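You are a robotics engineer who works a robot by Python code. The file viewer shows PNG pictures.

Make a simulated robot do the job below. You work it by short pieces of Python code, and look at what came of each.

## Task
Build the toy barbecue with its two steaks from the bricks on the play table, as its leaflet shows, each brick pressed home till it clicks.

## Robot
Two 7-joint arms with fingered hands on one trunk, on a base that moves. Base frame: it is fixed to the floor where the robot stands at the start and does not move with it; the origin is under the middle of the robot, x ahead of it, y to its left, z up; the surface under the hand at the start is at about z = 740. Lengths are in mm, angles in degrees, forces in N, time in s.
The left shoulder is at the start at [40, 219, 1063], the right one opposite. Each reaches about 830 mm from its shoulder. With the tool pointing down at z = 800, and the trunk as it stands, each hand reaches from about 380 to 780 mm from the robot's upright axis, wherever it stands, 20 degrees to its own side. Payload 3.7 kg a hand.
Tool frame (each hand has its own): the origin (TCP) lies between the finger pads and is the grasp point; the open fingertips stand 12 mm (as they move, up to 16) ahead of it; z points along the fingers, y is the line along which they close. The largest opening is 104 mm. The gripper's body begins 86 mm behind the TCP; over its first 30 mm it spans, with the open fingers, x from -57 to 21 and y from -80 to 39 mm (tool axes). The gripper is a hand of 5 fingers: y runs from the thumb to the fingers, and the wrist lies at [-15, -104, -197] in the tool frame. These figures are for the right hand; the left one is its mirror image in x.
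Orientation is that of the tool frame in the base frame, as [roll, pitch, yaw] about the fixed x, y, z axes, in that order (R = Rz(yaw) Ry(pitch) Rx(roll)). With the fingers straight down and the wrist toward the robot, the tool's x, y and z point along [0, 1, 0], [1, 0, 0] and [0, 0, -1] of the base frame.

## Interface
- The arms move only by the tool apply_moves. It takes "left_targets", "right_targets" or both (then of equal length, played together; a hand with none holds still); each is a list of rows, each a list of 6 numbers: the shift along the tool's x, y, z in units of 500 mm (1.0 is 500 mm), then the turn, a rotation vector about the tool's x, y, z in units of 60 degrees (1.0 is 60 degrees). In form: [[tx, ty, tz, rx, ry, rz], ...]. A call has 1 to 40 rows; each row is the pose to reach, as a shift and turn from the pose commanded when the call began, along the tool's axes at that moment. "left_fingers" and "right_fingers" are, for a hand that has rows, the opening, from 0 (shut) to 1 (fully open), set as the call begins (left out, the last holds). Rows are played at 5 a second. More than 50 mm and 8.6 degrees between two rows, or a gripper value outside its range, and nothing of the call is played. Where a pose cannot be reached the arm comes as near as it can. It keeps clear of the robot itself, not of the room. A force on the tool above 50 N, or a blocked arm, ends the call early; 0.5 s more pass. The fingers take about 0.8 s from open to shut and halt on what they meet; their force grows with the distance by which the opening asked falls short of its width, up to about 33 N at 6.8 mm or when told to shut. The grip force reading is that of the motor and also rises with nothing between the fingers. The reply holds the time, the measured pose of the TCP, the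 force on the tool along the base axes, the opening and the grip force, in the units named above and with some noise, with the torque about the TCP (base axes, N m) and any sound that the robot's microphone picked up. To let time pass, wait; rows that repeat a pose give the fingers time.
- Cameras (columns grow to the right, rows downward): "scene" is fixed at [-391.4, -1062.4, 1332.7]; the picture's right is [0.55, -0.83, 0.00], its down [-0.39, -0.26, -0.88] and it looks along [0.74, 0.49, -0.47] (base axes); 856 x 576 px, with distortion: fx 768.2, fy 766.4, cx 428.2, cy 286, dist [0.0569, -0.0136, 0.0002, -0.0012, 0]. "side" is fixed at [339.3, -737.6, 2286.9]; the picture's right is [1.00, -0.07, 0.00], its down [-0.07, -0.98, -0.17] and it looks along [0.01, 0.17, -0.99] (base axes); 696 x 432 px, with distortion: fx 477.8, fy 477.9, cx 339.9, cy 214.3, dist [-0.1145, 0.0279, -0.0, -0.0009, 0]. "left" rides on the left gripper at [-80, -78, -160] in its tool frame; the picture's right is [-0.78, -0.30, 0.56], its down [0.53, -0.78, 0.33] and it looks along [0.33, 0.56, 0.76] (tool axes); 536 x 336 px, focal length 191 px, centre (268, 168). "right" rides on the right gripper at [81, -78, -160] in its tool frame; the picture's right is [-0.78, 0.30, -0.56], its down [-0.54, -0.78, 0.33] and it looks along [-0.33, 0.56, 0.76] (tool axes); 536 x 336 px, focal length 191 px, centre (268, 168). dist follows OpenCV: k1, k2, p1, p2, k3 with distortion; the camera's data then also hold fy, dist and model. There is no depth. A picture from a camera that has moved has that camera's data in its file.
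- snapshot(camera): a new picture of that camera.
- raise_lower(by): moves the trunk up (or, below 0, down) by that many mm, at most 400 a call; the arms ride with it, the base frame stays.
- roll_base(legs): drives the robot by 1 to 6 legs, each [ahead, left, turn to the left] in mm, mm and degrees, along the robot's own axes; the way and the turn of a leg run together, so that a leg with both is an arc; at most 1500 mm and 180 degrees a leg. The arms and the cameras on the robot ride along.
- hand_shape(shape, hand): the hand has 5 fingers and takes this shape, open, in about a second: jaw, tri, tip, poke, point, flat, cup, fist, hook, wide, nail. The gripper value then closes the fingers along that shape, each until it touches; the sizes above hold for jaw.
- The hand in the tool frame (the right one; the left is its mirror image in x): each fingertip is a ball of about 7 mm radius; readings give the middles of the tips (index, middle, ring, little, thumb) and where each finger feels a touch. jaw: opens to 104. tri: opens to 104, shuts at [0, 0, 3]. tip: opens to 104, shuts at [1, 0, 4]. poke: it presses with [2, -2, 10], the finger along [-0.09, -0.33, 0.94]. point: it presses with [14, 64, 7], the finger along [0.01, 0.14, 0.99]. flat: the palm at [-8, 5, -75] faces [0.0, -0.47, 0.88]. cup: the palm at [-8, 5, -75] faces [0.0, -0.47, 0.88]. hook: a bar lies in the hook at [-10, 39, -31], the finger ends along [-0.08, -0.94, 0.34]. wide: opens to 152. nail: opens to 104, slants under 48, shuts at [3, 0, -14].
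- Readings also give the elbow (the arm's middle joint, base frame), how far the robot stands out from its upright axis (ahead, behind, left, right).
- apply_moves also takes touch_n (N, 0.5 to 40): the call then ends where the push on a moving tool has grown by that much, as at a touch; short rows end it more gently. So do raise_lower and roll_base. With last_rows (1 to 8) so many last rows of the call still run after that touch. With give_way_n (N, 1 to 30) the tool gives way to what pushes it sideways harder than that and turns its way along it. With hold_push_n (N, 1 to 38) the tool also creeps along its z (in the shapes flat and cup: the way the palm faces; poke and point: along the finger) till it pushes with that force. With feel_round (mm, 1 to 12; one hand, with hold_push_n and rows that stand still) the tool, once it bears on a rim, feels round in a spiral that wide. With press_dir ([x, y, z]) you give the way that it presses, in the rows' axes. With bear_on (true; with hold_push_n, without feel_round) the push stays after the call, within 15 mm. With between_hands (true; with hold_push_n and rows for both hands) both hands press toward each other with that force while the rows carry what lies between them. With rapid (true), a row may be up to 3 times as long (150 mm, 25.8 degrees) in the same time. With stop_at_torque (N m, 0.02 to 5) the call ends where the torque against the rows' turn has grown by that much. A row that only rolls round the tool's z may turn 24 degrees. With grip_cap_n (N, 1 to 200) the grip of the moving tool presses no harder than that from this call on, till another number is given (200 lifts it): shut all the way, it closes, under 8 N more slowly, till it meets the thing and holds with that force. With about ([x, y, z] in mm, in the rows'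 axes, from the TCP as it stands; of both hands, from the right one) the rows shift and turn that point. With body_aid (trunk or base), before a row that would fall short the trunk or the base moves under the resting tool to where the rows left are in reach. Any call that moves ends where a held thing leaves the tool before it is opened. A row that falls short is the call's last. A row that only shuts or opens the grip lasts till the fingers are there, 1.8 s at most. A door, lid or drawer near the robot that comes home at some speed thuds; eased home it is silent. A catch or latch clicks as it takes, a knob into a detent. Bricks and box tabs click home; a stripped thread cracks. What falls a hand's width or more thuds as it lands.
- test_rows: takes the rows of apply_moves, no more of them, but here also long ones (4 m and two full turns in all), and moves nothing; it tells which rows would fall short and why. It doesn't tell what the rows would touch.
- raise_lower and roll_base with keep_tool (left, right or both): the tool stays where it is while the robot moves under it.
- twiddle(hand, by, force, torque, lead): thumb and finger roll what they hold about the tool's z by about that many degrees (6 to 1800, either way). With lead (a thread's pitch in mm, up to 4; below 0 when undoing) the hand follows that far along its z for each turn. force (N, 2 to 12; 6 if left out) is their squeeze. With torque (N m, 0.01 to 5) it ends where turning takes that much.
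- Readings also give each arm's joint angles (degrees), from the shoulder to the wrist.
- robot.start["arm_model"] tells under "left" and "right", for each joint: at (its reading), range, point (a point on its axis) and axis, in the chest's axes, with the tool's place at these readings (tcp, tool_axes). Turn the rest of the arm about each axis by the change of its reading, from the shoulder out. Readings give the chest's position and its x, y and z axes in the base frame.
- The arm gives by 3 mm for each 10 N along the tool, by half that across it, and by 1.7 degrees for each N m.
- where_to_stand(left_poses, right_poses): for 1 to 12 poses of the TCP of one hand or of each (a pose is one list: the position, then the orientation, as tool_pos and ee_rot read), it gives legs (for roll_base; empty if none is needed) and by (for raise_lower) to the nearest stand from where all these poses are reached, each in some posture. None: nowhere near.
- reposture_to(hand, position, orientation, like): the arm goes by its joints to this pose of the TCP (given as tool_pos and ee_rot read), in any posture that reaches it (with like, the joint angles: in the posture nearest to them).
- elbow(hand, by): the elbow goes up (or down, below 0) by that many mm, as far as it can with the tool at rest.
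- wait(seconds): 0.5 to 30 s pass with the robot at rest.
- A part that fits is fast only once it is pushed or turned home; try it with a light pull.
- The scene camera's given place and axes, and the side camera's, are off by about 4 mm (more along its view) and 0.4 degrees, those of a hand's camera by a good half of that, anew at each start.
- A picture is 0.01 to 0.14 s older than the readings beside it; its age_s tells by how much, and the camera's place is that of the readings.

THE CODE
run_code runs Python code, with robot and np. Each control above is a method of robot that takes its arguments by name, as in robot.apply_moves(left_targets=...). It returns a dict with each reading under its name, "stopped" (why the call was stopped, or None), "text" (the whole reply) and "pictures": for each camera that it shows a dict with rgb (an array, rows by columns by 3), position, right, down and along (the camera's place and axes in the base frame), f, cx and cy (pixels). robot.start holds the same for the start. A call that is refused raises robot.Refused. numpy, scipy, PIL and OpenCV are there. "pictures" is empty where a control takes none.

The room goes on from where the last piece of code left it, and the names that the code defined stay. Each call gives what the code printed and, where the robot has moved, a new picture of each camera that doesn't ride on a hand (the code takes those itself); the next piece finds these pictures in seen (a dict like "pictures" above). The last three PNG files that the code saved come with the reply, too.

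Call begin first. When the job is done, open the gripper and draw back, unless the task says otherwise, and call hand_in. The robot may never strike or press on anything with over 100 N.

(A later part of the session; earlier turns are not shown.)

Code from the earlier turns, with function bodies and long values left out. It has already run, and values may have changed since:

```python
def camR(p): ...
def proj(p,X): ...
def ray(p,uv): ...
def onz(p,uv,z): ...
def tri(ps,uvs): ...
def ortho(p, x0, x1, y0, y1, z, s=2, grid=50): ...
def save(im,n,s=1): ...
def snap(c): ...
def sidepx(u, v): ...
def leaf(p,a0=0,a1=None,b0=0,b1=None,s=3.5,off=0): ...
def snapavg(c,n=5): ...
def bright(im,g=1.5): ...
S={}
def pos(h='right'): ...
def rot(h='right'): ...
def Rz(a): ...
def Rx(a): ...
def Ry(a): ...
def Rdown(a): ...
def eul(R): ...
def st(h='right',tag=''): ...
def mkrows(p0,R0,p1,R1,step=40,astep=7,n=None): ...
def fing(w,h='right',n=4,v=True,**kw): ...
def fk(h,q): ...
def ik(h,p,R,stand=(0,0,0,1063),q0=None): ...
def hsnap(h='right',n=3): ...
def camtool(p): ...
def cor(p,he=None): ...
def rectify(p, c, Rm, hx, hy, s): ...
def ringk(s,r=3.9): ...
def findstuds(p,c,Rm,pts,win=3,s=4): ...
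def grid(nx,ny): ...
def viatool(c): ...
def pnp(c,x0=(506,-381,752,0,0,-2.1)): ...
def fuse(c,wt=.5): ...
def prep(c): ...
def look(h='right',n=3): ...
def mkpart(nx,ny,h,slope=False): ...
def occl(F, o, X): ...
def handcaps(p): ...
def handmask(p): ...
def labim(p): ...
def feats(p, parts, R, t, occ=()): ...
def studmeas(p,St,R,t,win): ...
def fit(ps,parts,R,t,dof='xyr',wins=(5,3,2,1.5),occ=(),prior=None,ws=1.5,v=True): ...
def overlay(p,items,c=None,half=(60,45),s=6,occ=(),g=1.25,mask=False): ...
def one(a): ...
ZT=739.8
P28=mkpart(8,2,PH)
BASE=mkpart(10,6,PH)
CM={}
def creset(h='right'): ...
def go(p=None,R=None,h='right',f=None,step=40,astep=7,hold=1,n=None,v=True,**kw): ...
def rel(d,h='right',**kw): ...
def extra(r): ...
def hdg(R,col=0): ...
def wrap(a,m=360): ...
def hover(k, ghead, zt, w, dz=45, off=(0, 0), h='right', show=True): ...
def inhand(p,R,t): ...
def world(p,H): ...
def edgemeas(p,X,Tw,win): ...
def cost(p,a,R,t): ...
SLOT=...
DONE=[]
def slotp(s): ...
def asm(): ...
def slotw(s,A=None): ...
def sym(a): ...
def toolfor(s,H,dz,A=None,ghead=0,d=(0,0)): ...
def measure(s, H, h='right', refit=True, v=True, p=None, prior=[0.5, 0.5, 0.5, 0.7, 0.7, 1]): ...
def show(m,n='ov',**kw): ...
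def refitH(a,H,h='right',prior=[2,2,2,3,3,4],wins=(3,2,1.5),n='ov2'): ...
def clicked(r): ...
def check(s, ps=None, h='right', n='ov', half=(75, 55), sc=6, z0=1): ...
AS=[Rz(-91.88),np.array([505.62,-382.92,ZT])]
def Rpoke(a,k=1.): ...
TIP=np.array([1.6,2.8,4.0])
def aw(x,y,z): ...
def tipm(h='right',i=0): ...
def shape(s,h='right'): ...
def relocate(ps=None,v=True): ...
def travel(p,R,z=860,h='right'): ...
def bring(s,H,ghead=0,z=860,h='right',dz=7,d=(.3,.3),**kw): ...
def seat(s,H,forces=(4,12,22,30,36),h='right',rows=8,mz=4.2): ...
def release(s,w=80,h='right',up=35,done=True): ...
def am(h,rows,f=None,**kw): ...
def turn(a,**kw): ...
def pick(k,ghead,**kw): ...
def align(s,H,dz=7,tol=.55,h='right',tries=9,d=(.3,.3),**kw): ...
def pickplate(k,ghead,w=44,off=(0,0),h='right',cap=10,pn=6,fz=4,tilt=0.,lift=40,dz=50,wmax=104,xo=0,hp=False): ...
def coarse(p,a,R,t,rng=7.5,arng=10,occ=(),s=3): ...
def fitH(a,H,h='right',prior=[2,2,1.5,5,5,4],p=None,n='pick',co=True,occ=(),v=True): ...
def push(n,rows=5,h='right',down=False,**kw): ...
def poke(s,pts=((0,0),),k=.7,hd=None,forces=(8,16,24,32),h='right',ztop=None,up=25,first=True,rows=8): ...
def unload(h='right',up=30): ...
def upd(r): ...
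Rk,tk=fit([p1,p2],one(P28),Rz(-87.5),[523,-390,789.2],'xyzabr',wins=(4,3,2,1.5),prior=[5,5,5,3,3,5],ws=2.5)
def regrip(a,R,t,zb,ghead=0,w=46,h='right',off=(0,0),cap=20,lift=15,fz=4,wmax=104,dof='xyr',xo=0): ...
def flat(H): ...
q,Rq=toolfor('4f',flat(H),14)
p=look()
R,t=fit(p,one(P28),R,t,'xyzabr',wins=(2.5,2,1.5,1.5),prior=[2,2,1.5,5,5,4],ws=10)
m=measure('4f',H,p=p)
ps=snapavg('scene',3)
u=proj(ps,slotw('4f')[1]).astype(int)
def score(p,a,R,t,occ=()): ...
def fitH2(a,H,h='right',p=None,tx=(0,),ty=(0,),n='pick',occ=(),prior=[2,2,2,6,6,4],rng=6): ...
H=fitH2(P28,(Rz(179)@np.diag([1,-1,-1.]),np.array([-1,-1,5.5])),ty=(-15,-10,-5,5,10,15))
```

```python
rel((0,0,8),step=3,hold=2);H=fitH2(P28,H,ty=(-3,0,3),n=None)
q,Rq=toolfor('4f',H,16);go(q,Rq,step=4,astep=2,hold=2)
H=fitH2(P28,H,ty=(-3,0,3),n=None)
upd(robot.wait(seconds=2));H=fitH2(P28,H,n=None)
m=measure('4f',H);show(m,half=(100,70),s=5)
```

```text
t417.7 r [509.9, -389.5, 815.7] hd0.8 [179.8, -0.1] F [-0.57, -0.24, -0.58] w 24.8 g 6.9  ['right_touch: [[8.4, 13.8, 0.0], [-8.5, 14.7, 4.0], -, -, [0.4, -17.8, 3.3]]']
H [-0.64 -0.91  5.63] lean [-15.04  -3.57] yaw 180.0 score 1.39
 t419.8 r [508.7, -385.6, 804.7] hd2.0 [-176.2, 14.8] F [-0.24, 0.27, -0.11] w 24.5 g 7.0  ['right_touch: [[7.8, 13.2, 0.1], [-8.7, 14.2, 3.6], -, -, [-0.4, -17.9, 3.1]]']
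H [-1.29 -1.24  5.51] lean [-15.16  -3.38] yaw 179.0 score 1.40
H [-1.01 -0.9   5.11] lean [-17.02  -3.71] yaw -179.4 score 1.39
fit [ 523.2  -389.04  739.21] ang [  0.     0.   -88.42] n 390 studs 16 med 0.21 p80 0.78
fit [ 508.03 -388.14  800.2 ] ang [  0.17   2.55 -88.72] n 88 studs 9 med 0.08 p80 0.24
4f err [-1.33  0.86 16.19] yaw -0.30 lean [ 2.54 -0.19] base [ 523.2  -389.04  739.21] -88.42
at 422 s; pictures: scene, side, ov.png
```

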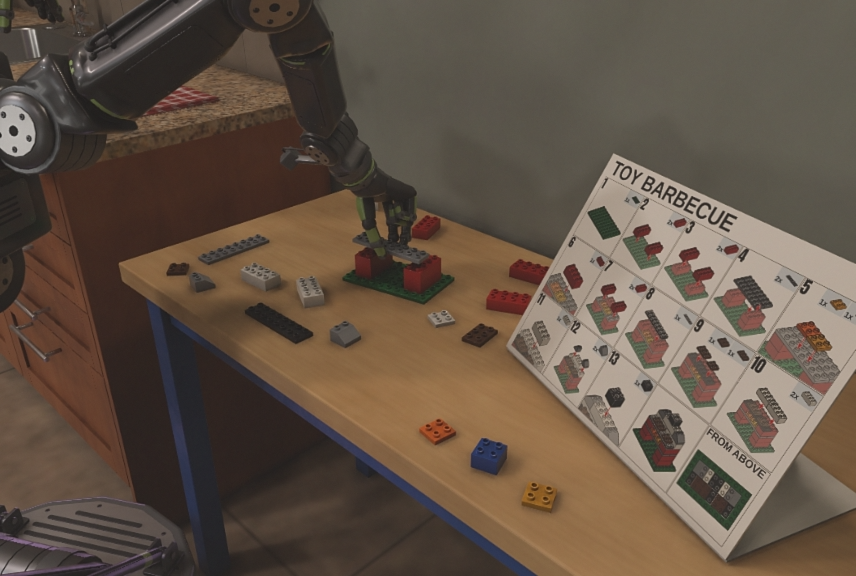

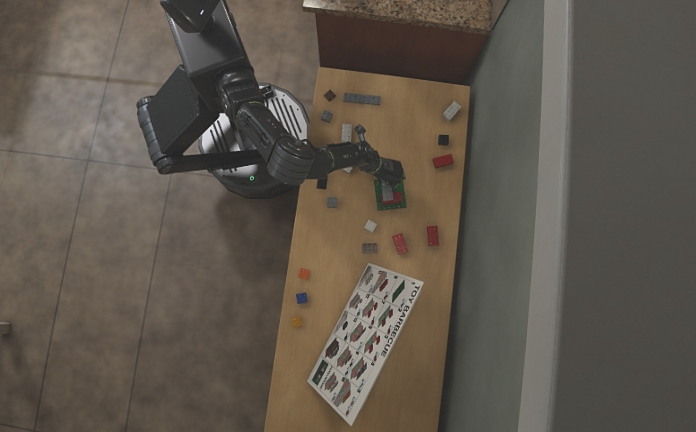

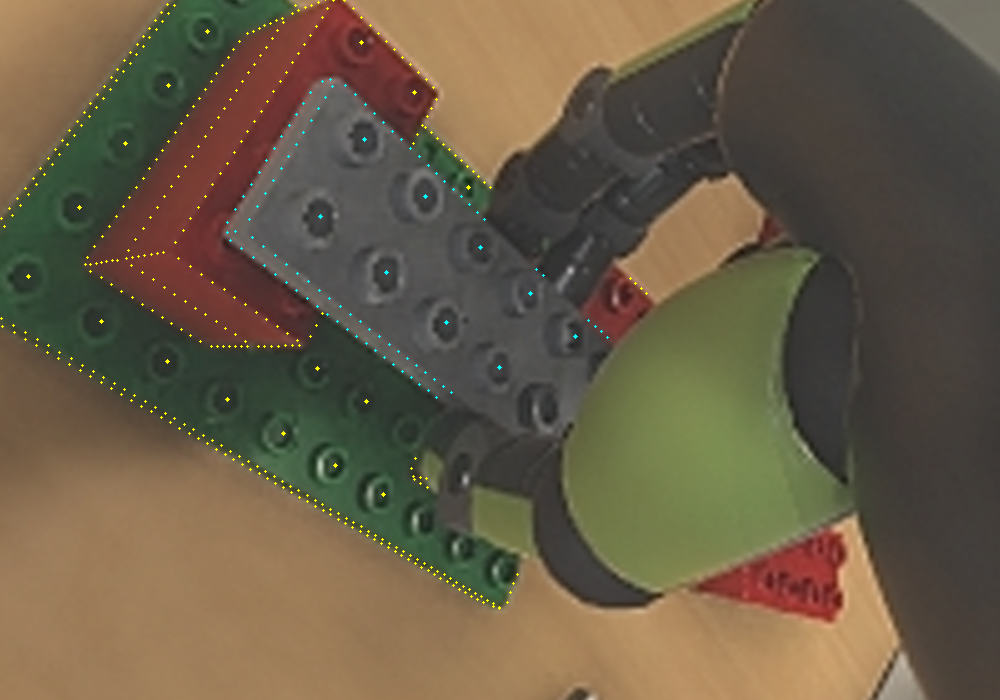

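```python
H=inhand(m['p'],m['Rh'],m['th']);AS[0]=m['A'][0];AS[1]=np.r_[m['A'][1][:2],ZT]
q,Rq=toolfor('4f',H,7.5);go(q,Rq,step=5,astep=3,hold=1,v=False)
for i in range(3):
    m=measure('4f',H,v=False,prior=[1,1,1,3,3,2]);H=inhand(m['p'],m['Rh'],m['th']);e=m['e']-[0,0,7]
    if np.abs(e[:2]).max()<.7 and abs(m['ea'])<.6: break
    c=CM['right'];go(c['p']-m['A'][0]@e*.6,Rz(-m['ea']*.7)@c['R'],hold=1,v=False)
push(4,8,down=True);m=measure('4f',H,v=False,prior=[1,1,1,3,3,2]);show(m,half=(100,70),s=5);H=inhand(m['p'],m['Rh'],m['th'])
```

```text
4f err [-0.57 -1.22  8.43] yaw 0.27 lean [ 1.27 -0.04] base [ 523.69 -389.23  740.06] -88.32
4f err [ 0.1  -0.14  6.47] yaw 1.21 lean [1.56 0.01] base [ 523.34 -389.73  739.24] -88.33
4f err [-0.25  0.15  7.02] yaw 0.11 lean [ 1.48 -0.31] base [ 523.9  -389.44  739.4 ] -88.32
push4 t426.2 r [508.2, -388.3, 787.4] hd1.0 [-176.0, 17.1] F [0.04, 0.04, 0.9] w 16.5 g 0.1  
4f err [-6.02  1.16 -1.59] yaw 4.30 lean [ 12.34 -13.17] base [ 523.36 -389.6   739.53] -88.45
at 426 s; pictures: scene, side, ov.png
```

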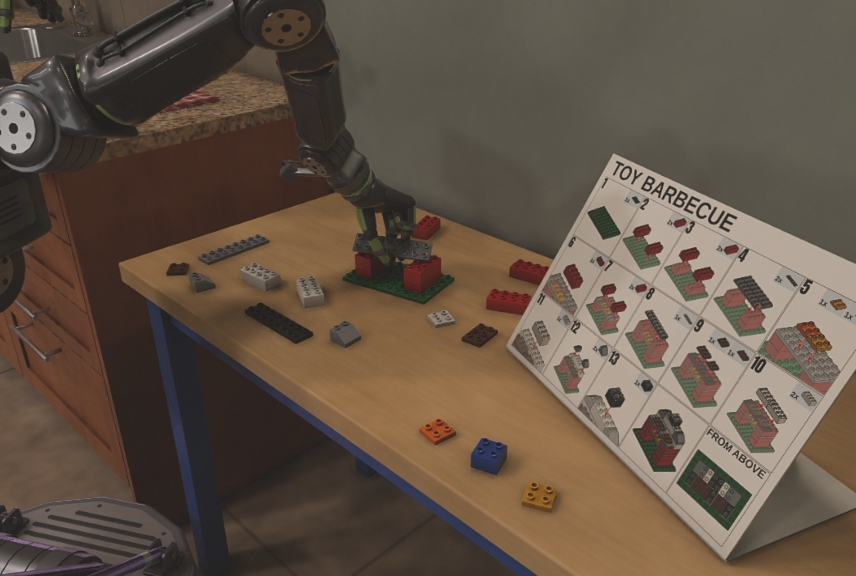

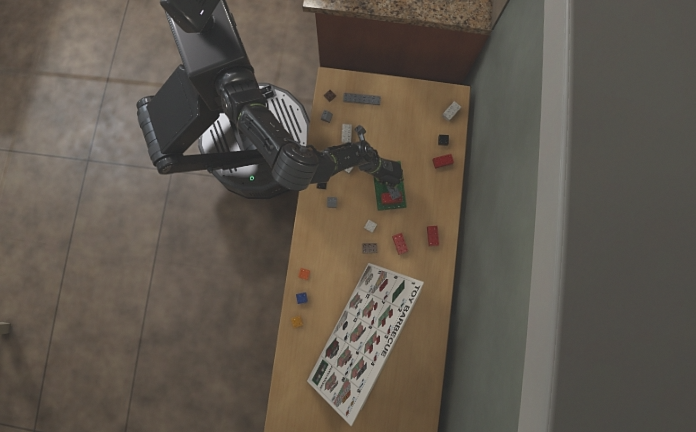

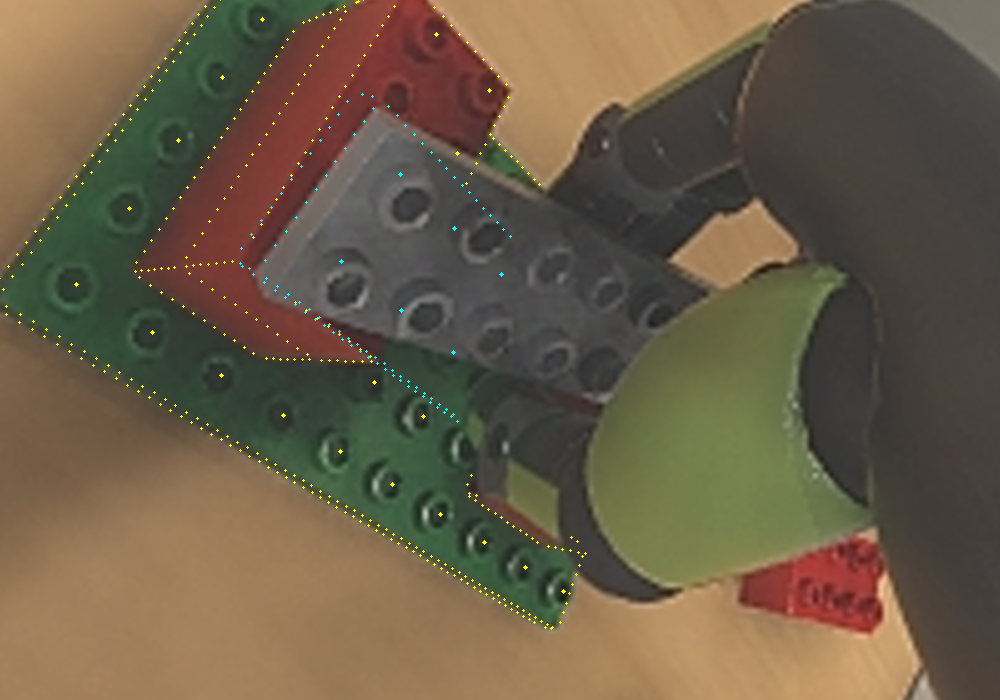

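```python
def scn(c,n='sc',half=(70,50),s=7,k=3):
    ps=snapavg('scene',k);u=proj(ps,np.array(c,float)).astype(int);im=bright(ps['rgb'][u[1]-half[1]:u[1]+half[1],u[0]-half[0]:u[0]+half[0]])
    if n: save(im,n,s)
    return ps
upd(robot.wait(seconds=.5));st();print(S['right_fingertips'])
scn(slotw('4f')[1])
p=look();Rs,ts=slotw('4f');H=inhand(p,Rs@Rz(12)@Rx(20),ts+[8,0,10]);H=fitH2(P28,H,p=p,tx=(-12,0,12),ty=(-6,0,6),rng=7.5);R,t=world(p,H);print(AS[0].T@(t-AS[1]),eul(AS[0].T@R),[tipm(i=i) for i in(0,1,4)])
```

```text
t426.7 r [508.3, -388.3, 787.4] hd1.0 [-176.0, 17.1] F [0.3, 0.26, -0.25] w 0.3 g 0.1  
[[8.9, 5.4, 4.1], [-9.4, 6.5, 3.9], [-25.3, -6.9, -56.0], [-35.5, -7.6, -61.6], [-0.8, -9.7, 3.0]]
H [-1.73 12.65 -5.9 ] lean [-14.15 -39.56] yaw 176.8 score 0.60
[-1.74 -1.07 53.37] [35.71 -0.92  2.64] [array([-8.4 , -9.85, 40.71]), array([ 9.04, -8.55, 46.21]), array([  0.4 , -24.74,  45.62])]
at 427 s; pictures: scene, side, sc.png, pick.png
```

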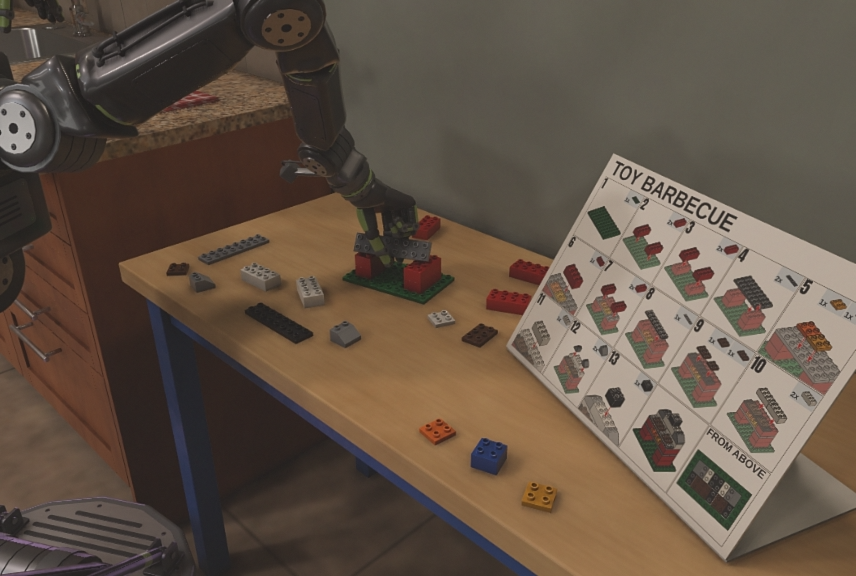

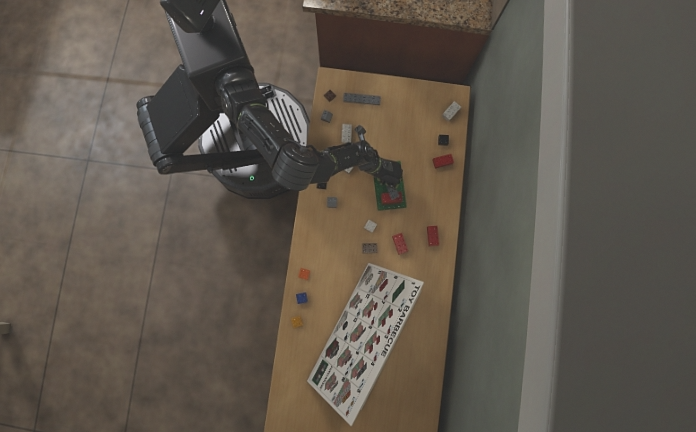

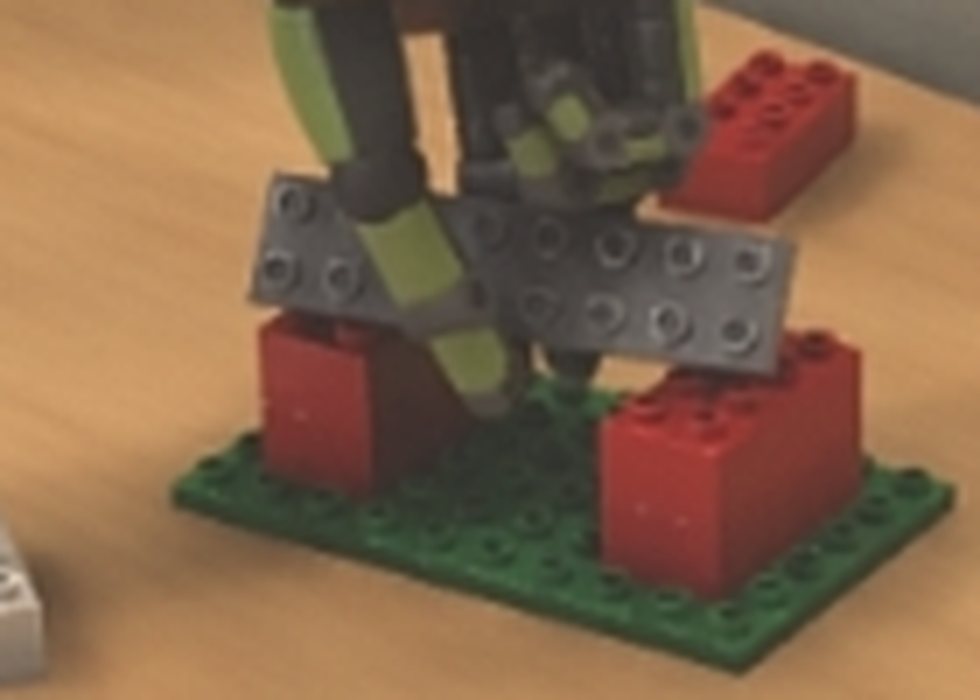

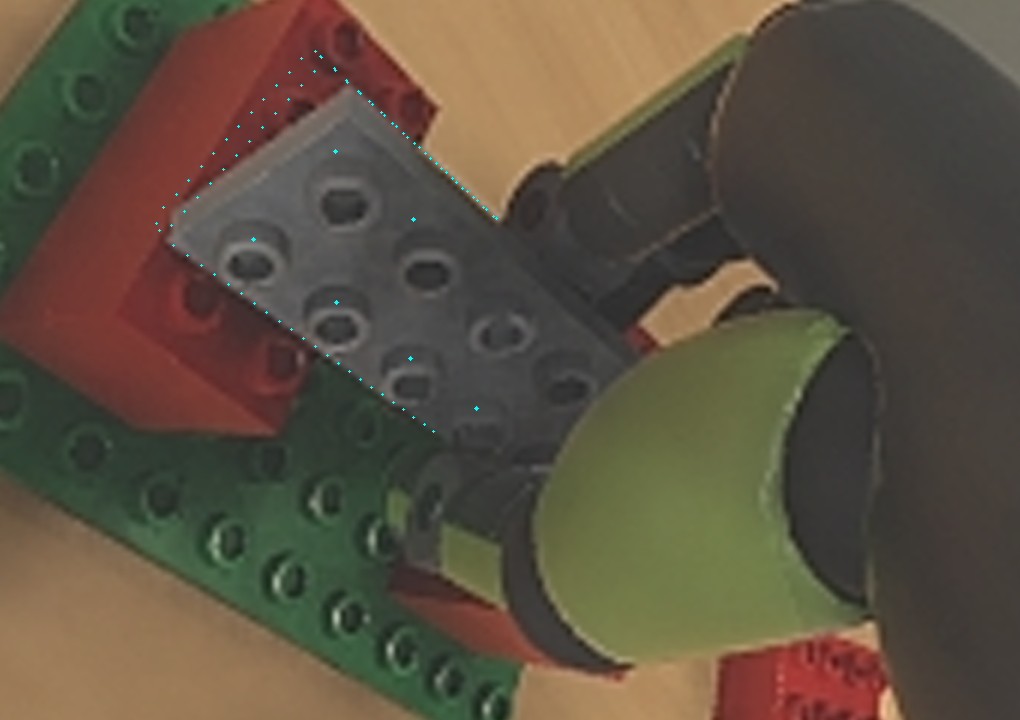

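```python
ims=[]
for w in range(6,92,5):
    fing(w,n=1,v=False)
    if w in(26,51,71,91):
        ps=snap('scene');u=proj(ps,slotw('4f')[1]).astype(int);ims.append(bright(ps['rgb'][u[1]-45:u[1]+45,u[0]-60:u[0]+70]))
st();save(np.vstack([np.hstack(ims[:2]),np.hstack(ims[2:])]),'sc',4.5)
save(look()['rgb'][90:290,130:380],'ov',3)
```

```text
t437.6 r [508.3, -388.3, 787.4] hd1.0 [-176.0, 17.1] F [-0.22, -0.1, -0.04] w 89.1 g 0.2
at 438 s; pictures: scene, side, sc.png, ov.png
```

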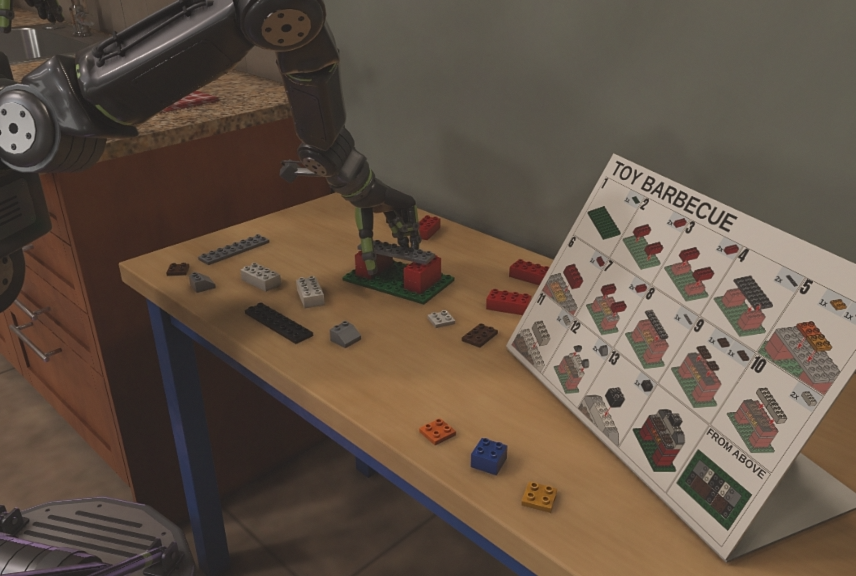

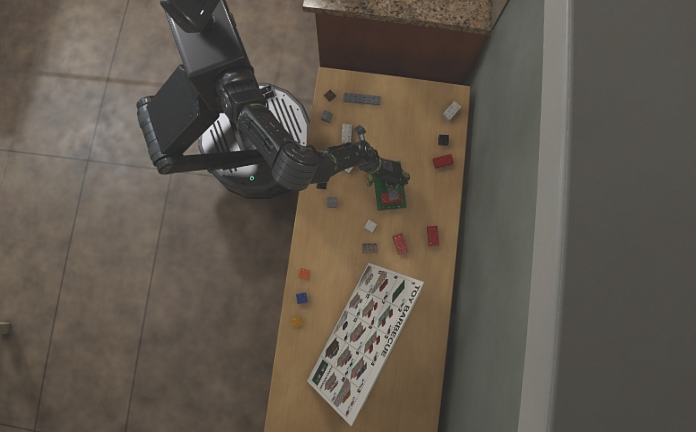

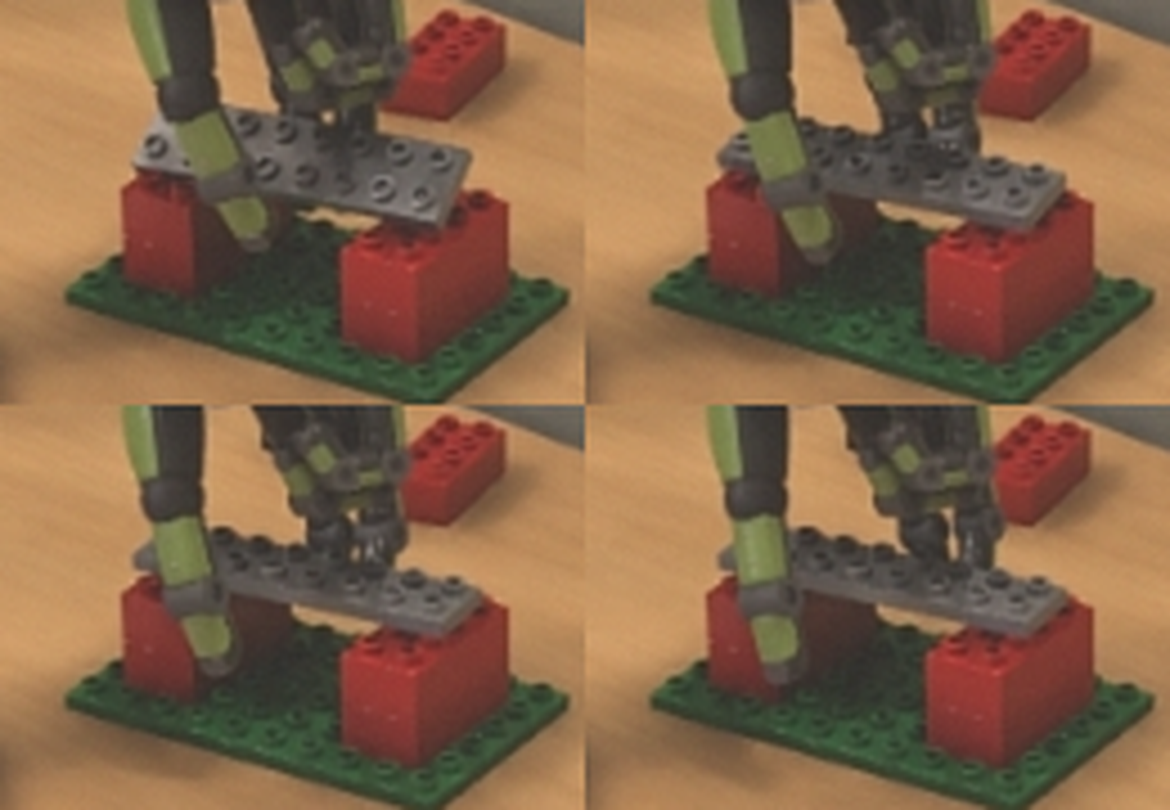

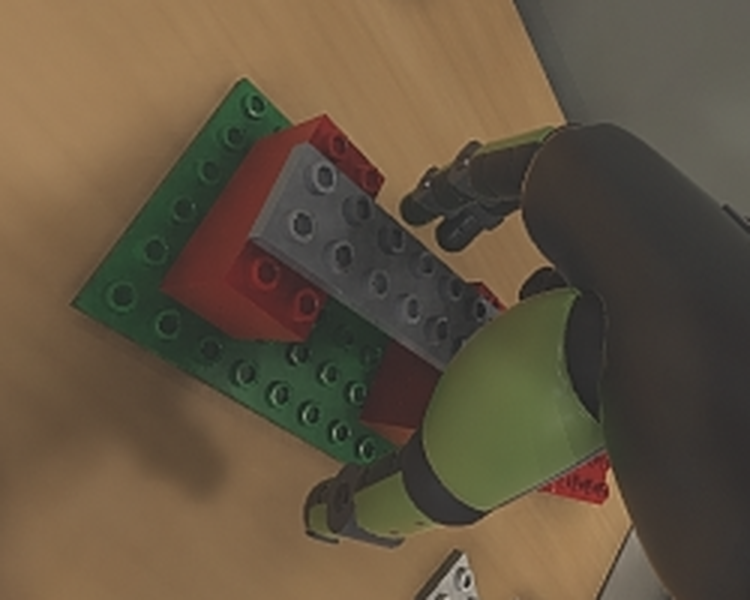

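```python
creset();rel((0,0,45),step=8,v=False)
go((545,-440,850),Rdown(0),hold=2,v=False);p1=look()
go((520,-400,840),Rdown(0),hold=2,v=False);p2=look()
Rk,tk=coarse(p1,P28,AS[0],aw(0,4,48.5))
Rk,tk=fit([p1,p2],one(P28),Rk,tk,'xyzabr',wins=(3,2,1.5),prior=[5,5,5,3,3,5],ws=2.5)
A=fit([p1,p2],asm(),*AS,'xyzr',wins=(4,3,2,1.5),occ=[(P28,Rk,tk)]);AS[0]=A[0];AS[1]=np.r_[A[1][:2],ZT]
print(A[0].T@(tk-A[1]),hdg(Rk)-hdg(A[0]))
save(np.hstack([overlay(p,[(one(P28),Rk,tk),(asm(),*A)],half=(110,75),s=3) for p in(p1,p2)]),'ov')
```

```text
fit [ 524.44 -385.6   787.49] ang [  1.68  -0.6  -84.25] n 362 studs 31 med 0.25 p80 0.60
fit [ 523.62 -389.37  739.35] ang [  0.     0.   -88.32] n 982 studs 45 med 0.19 p80 0.65
[-3.74  0.93 48.15] 4.064812427661508
at 442 s; pictures: scene, side, ov.png
```

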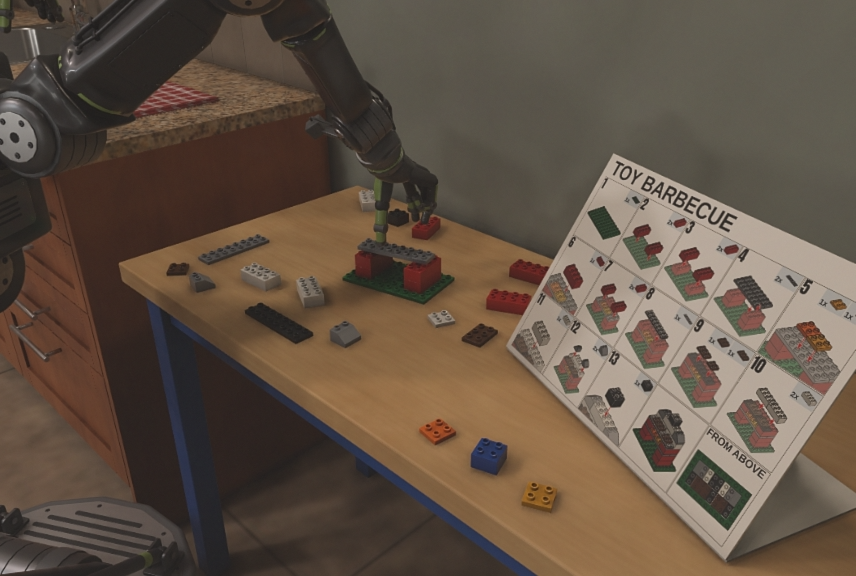

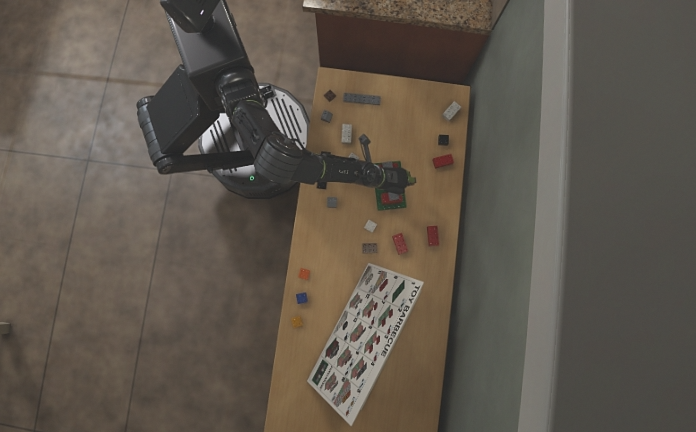

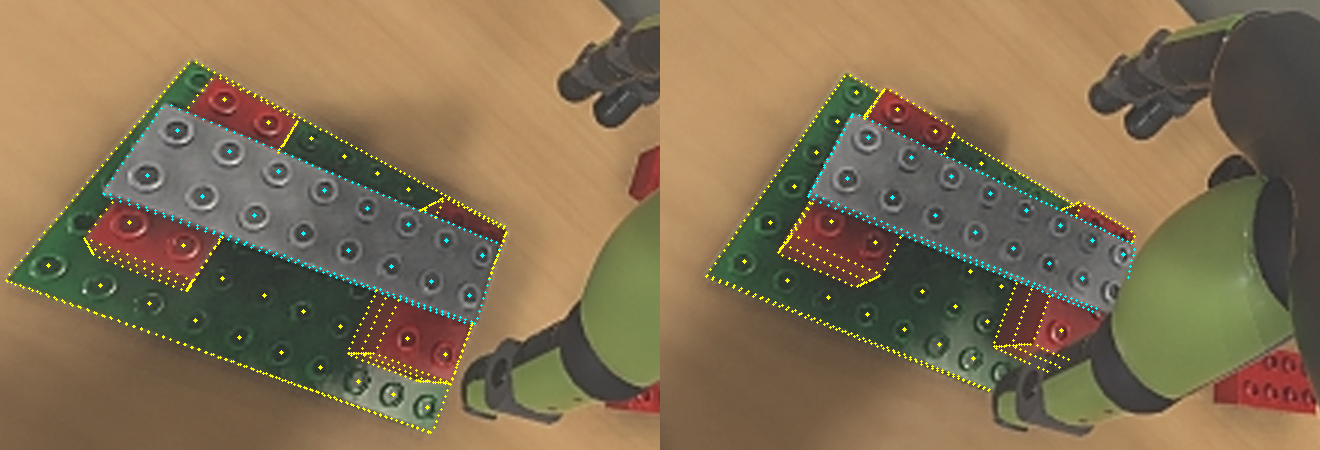

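```python
Rk=Rz(hdg(Rk));tk[2]=ZT+48.3
H=regrip(P28,Rk,tk,4.2,cap=5,lift=7)
for i in range(2):
    upd(robot.wait(seconds=1.5));st();H=fitH2(P28,H,ty=(-2,2))
```

```text
grip err [ 1.17 -0.92  0.99]
grip err [-0.26 -0.46 -0.18]
 t448.5 r [526.1, -384.4, 796.8] hd5.8 [-179.8, 0.1] F [-0.03, 0.14, 0.22] w 27.2 g 5.1  ['right_touch: [[7.7, 14.5, 4.4], [-9.2, 15.0, 2.3], -, -, [-0.4, -16.3, 2.9]]']
H [-0.35 -1.    7.88] lean [ 1.12 -0.1 ] yaw 179.5
 t449.5 r [524.7, -384.5, 802.6] hd5.8 [-179.8, 0.1] F [0.0, -0.05, 0.03] w 26.8 g 5.1  ['right_touch: [[7.3, 13.3, 4.5], [-8.6, 14.5, 2.7], -, -, [-0.4, -17.3, 3.6]]']
fit [ 523.39 -385.37  794.71] ang [ -0.64  -2.18 -83.78] n 83 studs 9 med 0.15 p80 0.28
H [-0.33 -1.33  7.58] lean [2.13 0.51] yaw 179.7
 t451.0 r [524.8, -384.4, 802.6] hd5.8 [-179.8, 0.1] F [0.11, -0.18, -0.03] w 26.8 g 4.6  ['right_touch: [[7.9, 13.6, 4.6], [-9.0, 15.4, 3.3], -, -, [0.6, -17.2, 3.4]]']
H [-0.32 -1.32  7.54] lean [2.13 0.52] yaw 179.6 score 1.50
 t452.5 r [524.8, -384.4, 802.6] hd5.8 [-179.8, 0.1] F [-0.1, -0.03, 0.0] w 26.8 g 5.2  ['right_touch: [[8.5, 13.9, 3.0], [-8.6, 15.7, 3.0], -, -, [-0.3, -17.5, 3.2]]']
H [-0.34 -1.32  7.55] lean [2.16 0.54] yaw 179.6 score 1.51
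at 453 s; pictures: scene, side, pick.png
```

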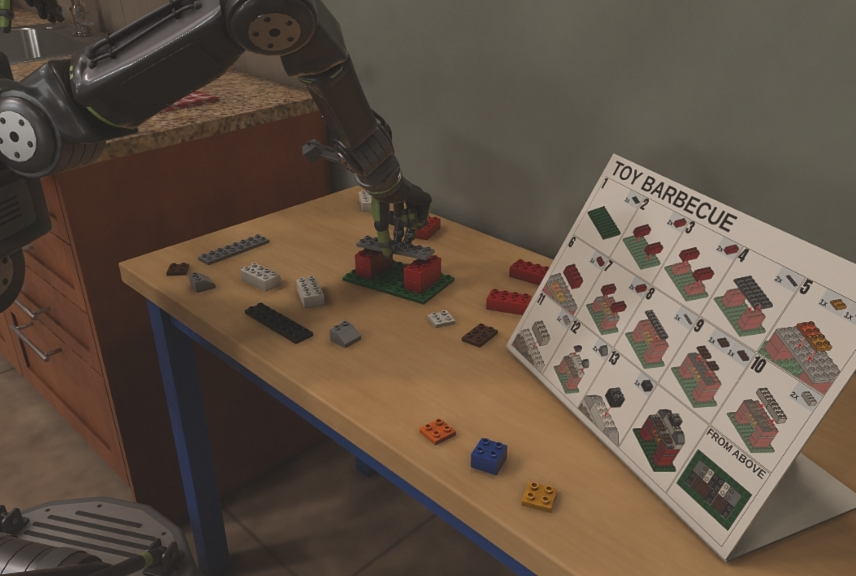

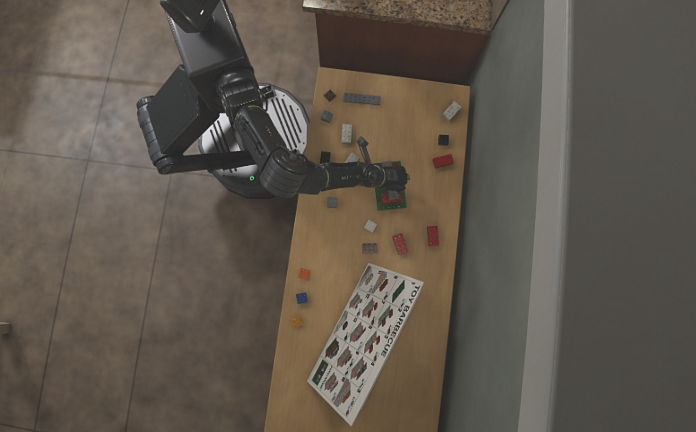

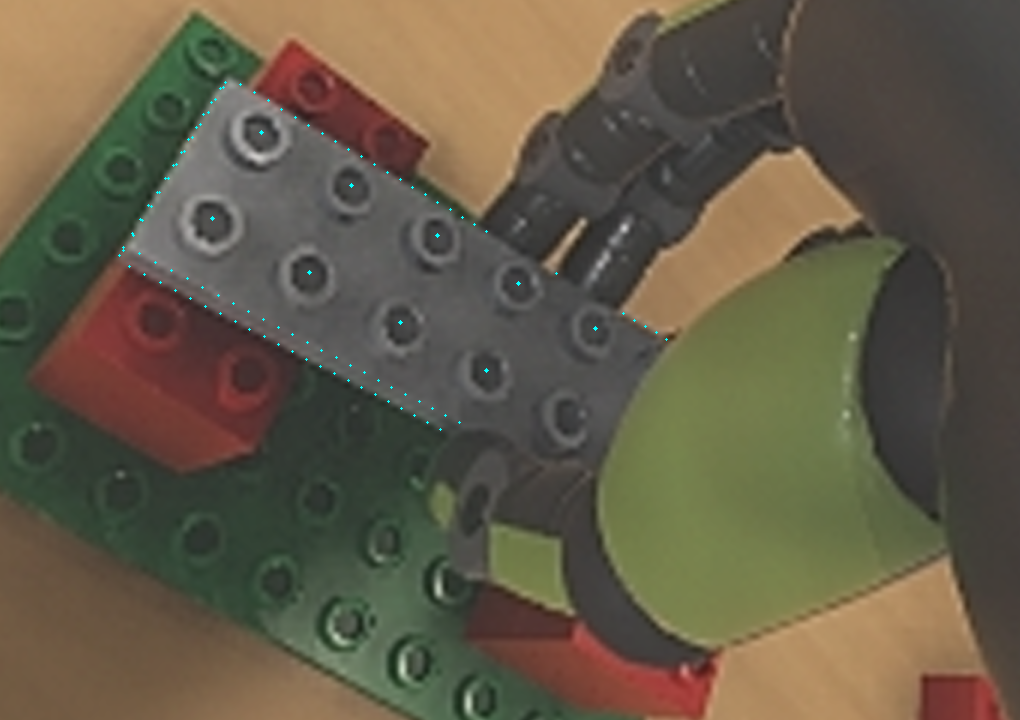

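```python
q,Rq=toolfor('4f',H,10);go(q,Rq,step=5,astep=2,hold=2,v=False)
m=align('4f',H,dz=6.5,d=(0,0),prior=[1,1,1,2,2,2])
def setdown(s,H,h='right',n=1.5,tries=4,rows=5,prior=[1,1,1,2,2,2]):
    for i in range(tries):
        r=push(n,rows,h,down=True);m=measure(s,H,h,v=False,prior=prior)
        if r[h+'_mean force'][2]>n*.45: break
    show(m,half=(100,70),s=5);return m
m=setdown('4f',H)
```

```text
4f err [-0.14 -0.18  9.08] yaw 0.34 lean [-0.12 -0.51] base [ 523.8  -388.92  740.46] -88.39
4f err [-0.15 -0.06  7.65] yaw -0.06 lean [ 0.   -0.59] base [ 524.15 -389.13  739.17] -88.47
push1.5 t456.1 r [507.3, -389.7, 797.9] hd1.0 [179.3, -2.2] F [0.16, -0.13, -0.03] w 26.8 g 4.6  ['right_touch: [[7.8, 14.5, 3.9], [-8.8, 14.8, 3.3], -, -, [-0.4, -16.4, 3.1]]']
4f err [-0.04 -0.69  4.6 ] yaw -0.01 lean [ 0.21 -0.58] base [ 524.11 -389.53  740.23] -88.49
push1.5 t457.3 r [508.0, -390.8, 795.3] hd1.0 [179.3, -2.2] F [-0.12, -0.09, 0.44] w 26.8 g 5.0  ['right_touch: [[7.3, 13.9, 3.9], [-9.4, 13.8, 3.1], -, -, [-0.3, -17.4, 3.1]]']
4f err [-0.06 -0.41  2.78] yaw 0.29 lean [-0.72 -1.04] base [ 523.12 -390.08  740.19] -88.50
push1.5 t458.5 r [508.0, -390.7, 795.4] hd1.0 [179.3, -2.2] F [-0.36, -0.66, 1.76] w 26.8 g 4.5  ['right_touch: [[8.3, 14.6, 3.4], [-9.5, 14.0, 3.1], -, -, [0.7, -17.4, 3.6]]']
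4f err [-0.04 -0.43  2.77] yaw 0.25 lean [-0.78 -1.17] base [ 523.14 -390.06  740.18] -88.50
at 459 s; pictures: scene, side, ov.png
```

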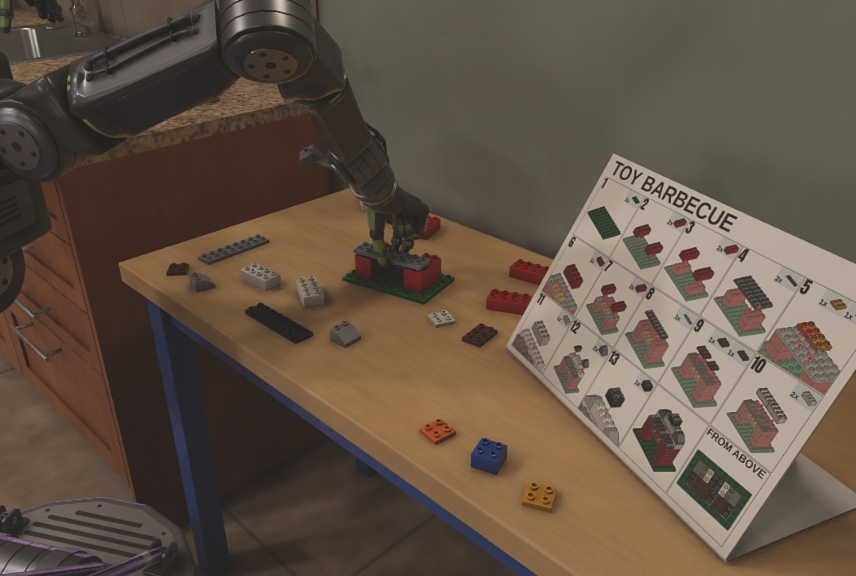

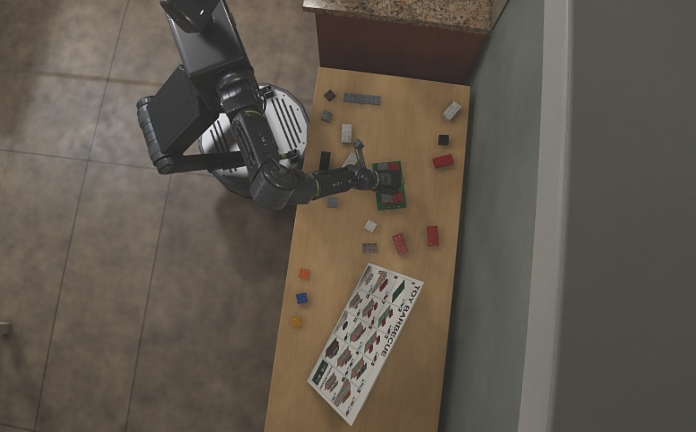

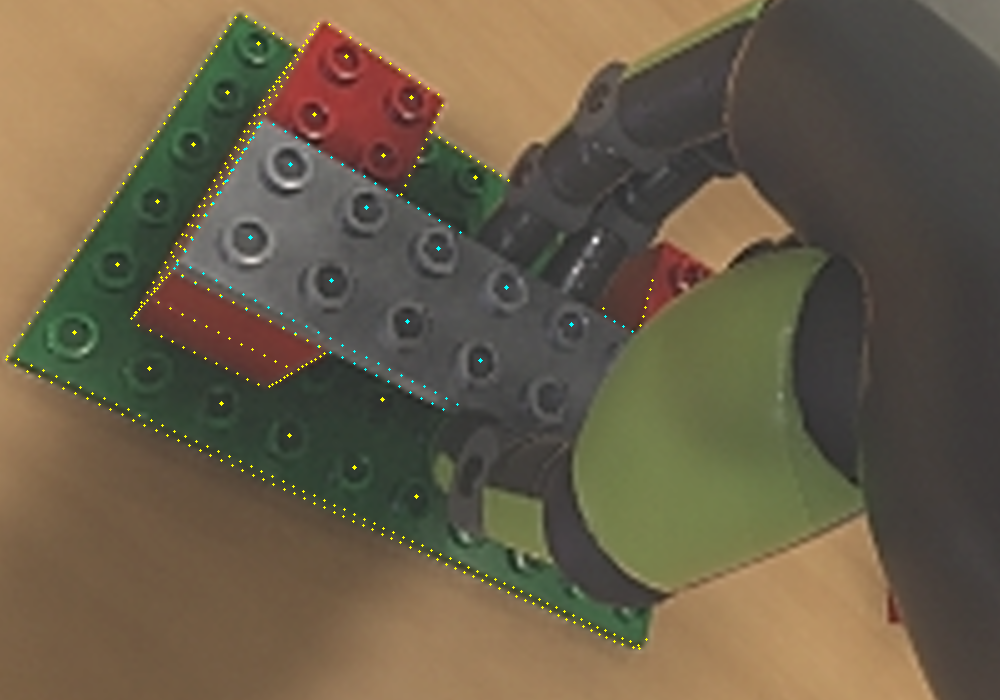

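```python
def slowopen(s,m,ws,h='right'):
    for w in ws:
        fing(w,h,n=2,v=False);p=look(h);m2=measure(s,inhand(p,m['Rh'],m['th']),h,v=False,p=p,prior=[2,2,1,2,2,2])
    return m2
m=slowopen('4f',m,(31,35,39,44,50));st()
creset();rel((0,0,30),step=6,hold=2,v=False)
r=check('4f',[look()],half=(100,70),sc=5,z0=2.5)
```

```text
4f err [0.65 0.59 2.64] yaw -0.25 lean [-1.08 -1.43] base [ 523.35 -388.99  739.91] -88.53
4f err [0.67 0.48 2.69] yaw -0.36 lean [-1.28 -0.94] base [ 523.38 -389.03  739.84] -88.50
4f err [0.72 0.54 2.49] yaw -0.34 lean [-1.15 -1.02] base [ 523.39 -388.98  739.85] -88.52
4f err [0.73 0.61 2.56] yaw -0.29 lean [-1.22 -0.88] base [ 523.3  -388.99  739.9 ] -88.56
4f err [0.7  0.68 2.57] yaw -0.17 lean [-1.18 -0.76] base [ 523.23 -388.99  739.95] -88.61
 t462.7 r [508.8, -388.7, 794.5] hd1.0 [179.4, -2.2] F [-0.07, 0.22, 0.05] w 48.1 g 0.1  
check 4f err [-1.28  2.19 -0.13] yaw 0.04 lean [ -0.68 -17.05] base [ 522.98 -388.76  740.05] -88.53
at 464 s; pictures: scene, side, ov.png
```

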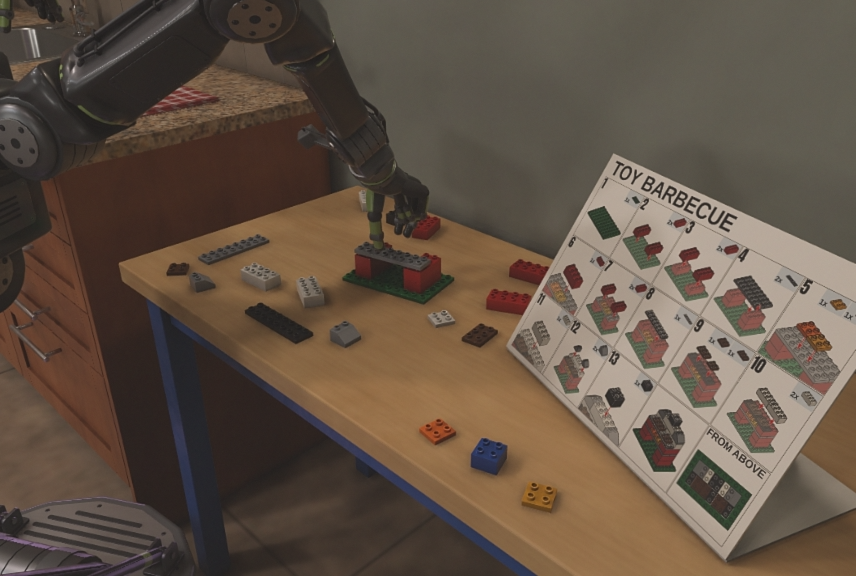

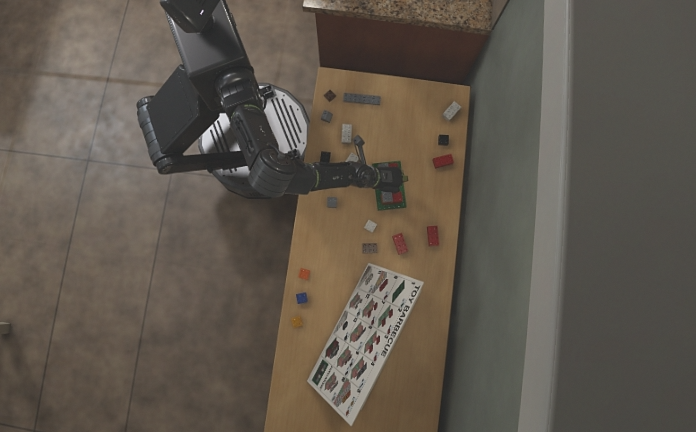

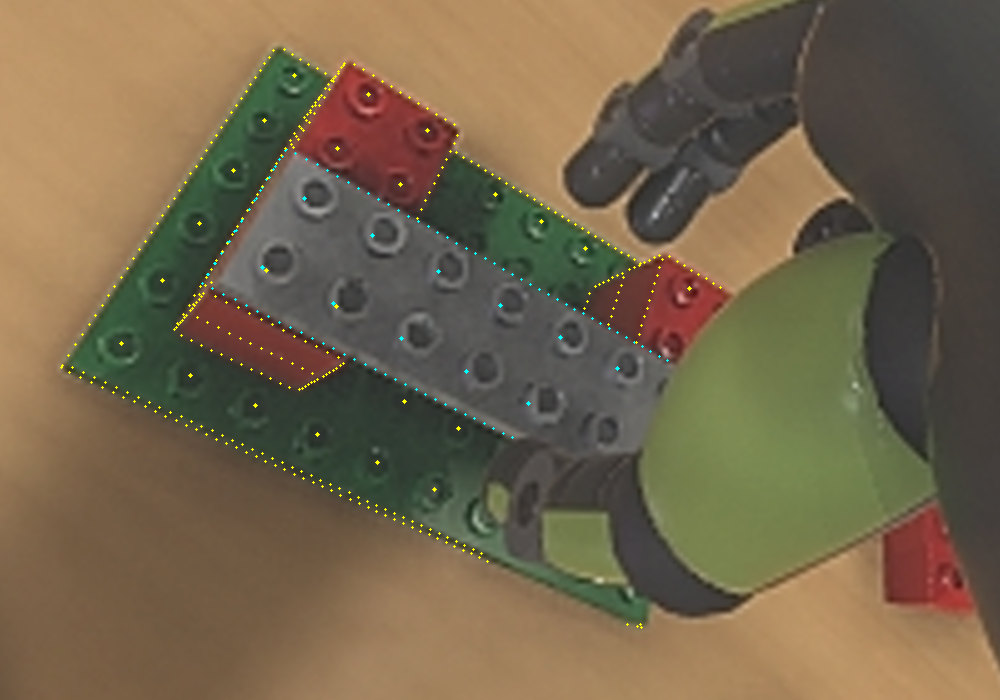

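```python
def check(s,ps=None,h='right',n='ov',half=(100,70),sc=3.5,z0=1,tp=2.):
    ps=ps or [look(h)];a=SLOT[s][0];parts=one(BASE)+[slotp(x) for x in DONE if x!=s];Es=[];out=[]
    R,t=slotw(s);ps2=[]
    for p in ps:   # take out each picture's own pose noise by the model's fit
        A=fit(p,parts,*AS,'xyzr',wins=(4,3,2,1.5),occ=[(a,R,t+[0,0,z0])],v=False);out.append(A)
    A=(Rz(np.mean([hdg(x[0]) for x in out])),np.r_[np.mean([x[1][:2] for x in out],0),ZT])
    for p,x in zip(ps,out):
        q=dict(p);D=A[0]@x[0].T;q['position']=D@(p['position']-x[1])+A[1];q['right'],q['down'],q['along']=camR(p)@D.T;ps2.append(q)
    R,t=slotw(s,A);oc=[(b,A[0]@R_,A[0]@t_+A[1]) for b,R_,t_ in parts]
    Rh,th=coarse(ps2[0],a,R,t+[0,0,z0],rng=6,arng=6,occ=oc)
    Rh,th=fit(ps2,one(a),Rh,th,'xyzabr',wins=(2.5,2,1.5),prior=[3,3,1.5 if len(ps)>1 else .4,tp,tp,3],occ=oc,v=False,ws=2.5)
    e=A[0].T@(th-t);ea=wrap(hdg(Rh)-hdg(R),sym(a));sc_=[score(p,a,Rh,th,oc) for p in ps2]
    print('check',s,'err',e,'yaw %.2f'%ea,'lean',np.degrees((A[0].T@Rh[:,2])[:2]),'base',A[1],'%.2f'%hdg(A[0]),'moved %.1f'%np.linalg.norm(A[1]-AS[1]),'score',np.round(sc_,2))
    if n:
        ims=[overlay(p,[(one(a),Rh,th),(parts,*A)],half=half,s=4) for p in ps2[:2]];save(np.hstack(ims),n)
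    AS[0],AS[1]=A
    return dict(A=A,Rh=Rh,th=th,e=e,ea=ea,s=s)
def twoviews(s,up=45,h='right'):
    t=slotw(s)[1]+[0,0,SLOT[s][0]['h']];hd=hdg(AS[0],1);z=max(t[2]+up,ZT+max(SLOT[x][3]+SLOT[x][0]['h'] for x in DONE)+28)
    go([CM[h]['p'][0],CM[h]['p'][1],z],None,h,v=False,hold=0)
    go([t[0]+75,t[1]-110,z],Rdown(hd),h,hold=2,v=False);p1=look(h)
    go([t[0]-15,t[1]-25,z],Rdown(hd),h,hold=2,v=False);p2=look(h)
    return [p1,p2]
def poke(s,pts=((0,0),),k=.7,hd=None,forces=(8,16,24,32),h='right',ztop=None,up=25,rows=8):
    a,x,y,z,r=SLOT[s];top=z+a['h'] if ztop is None else ztop;hd=hdg(AS[0],1) if hd is None else hd;Rp=Rpoke(hd,k);ok=False
    for dx,dy in pts:
        q=lambda dz:aw(x+dx,y+dy,top+7+dz)-Rp@TIP
        go(q(up),Rp,h,hold=2,v=False)
        go(q(10),Rp,h,hold=2,step=6,v=False,touch_n=3)
        for i in range(4):
            p=look(h);A=fit(p,asm(),*AS,'xyzr',wins=(3,2,1.5),v=False,occ=[(a,*slotw(s))] if s not in DONE else ())
            if np.linalg.norm(A[1]-AS[1])>5: raise Exception('model moved')
            e=A[0].T@(p['tp']+p['tR']@TIP-A[1])-[x+dx,y+dy,0];e[2]=0
            if np.abs(e).max()<.9: break
            rel(-A[0]@e*.6,h,hold=2,v=False)
        for i in range(3):
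            r=push(3,7,h,down=True);tz=tipm(h)-[x,y,top+7]
            if r[h+'_mean force'][2]>1 or tz[2]<-2: break
        print('  tip',tz)
        if not -2.5<tz[2]<9: unload(h,up);raise Exception('wrong height')
        for n in forces:
            r=push(n,rows,h,down=True);print('  tip',tipm(h)-[x,y,top+7])
            if clicked(r): ok=True;break
        unload(h,up)
        if ok: break
    return ok
c=check('4f',twoviews('4f'),z0=2.5)
```

```text
check 4f err [0.04 0.08 3.48] yaw 0.04 lean [-0.13 -1.71] base [ 523.44 -389.06  739.8 ] -88.40 moved 0.4 score [1.73 1.51]
at 468 s; pictures: scene, side, ov.png
```

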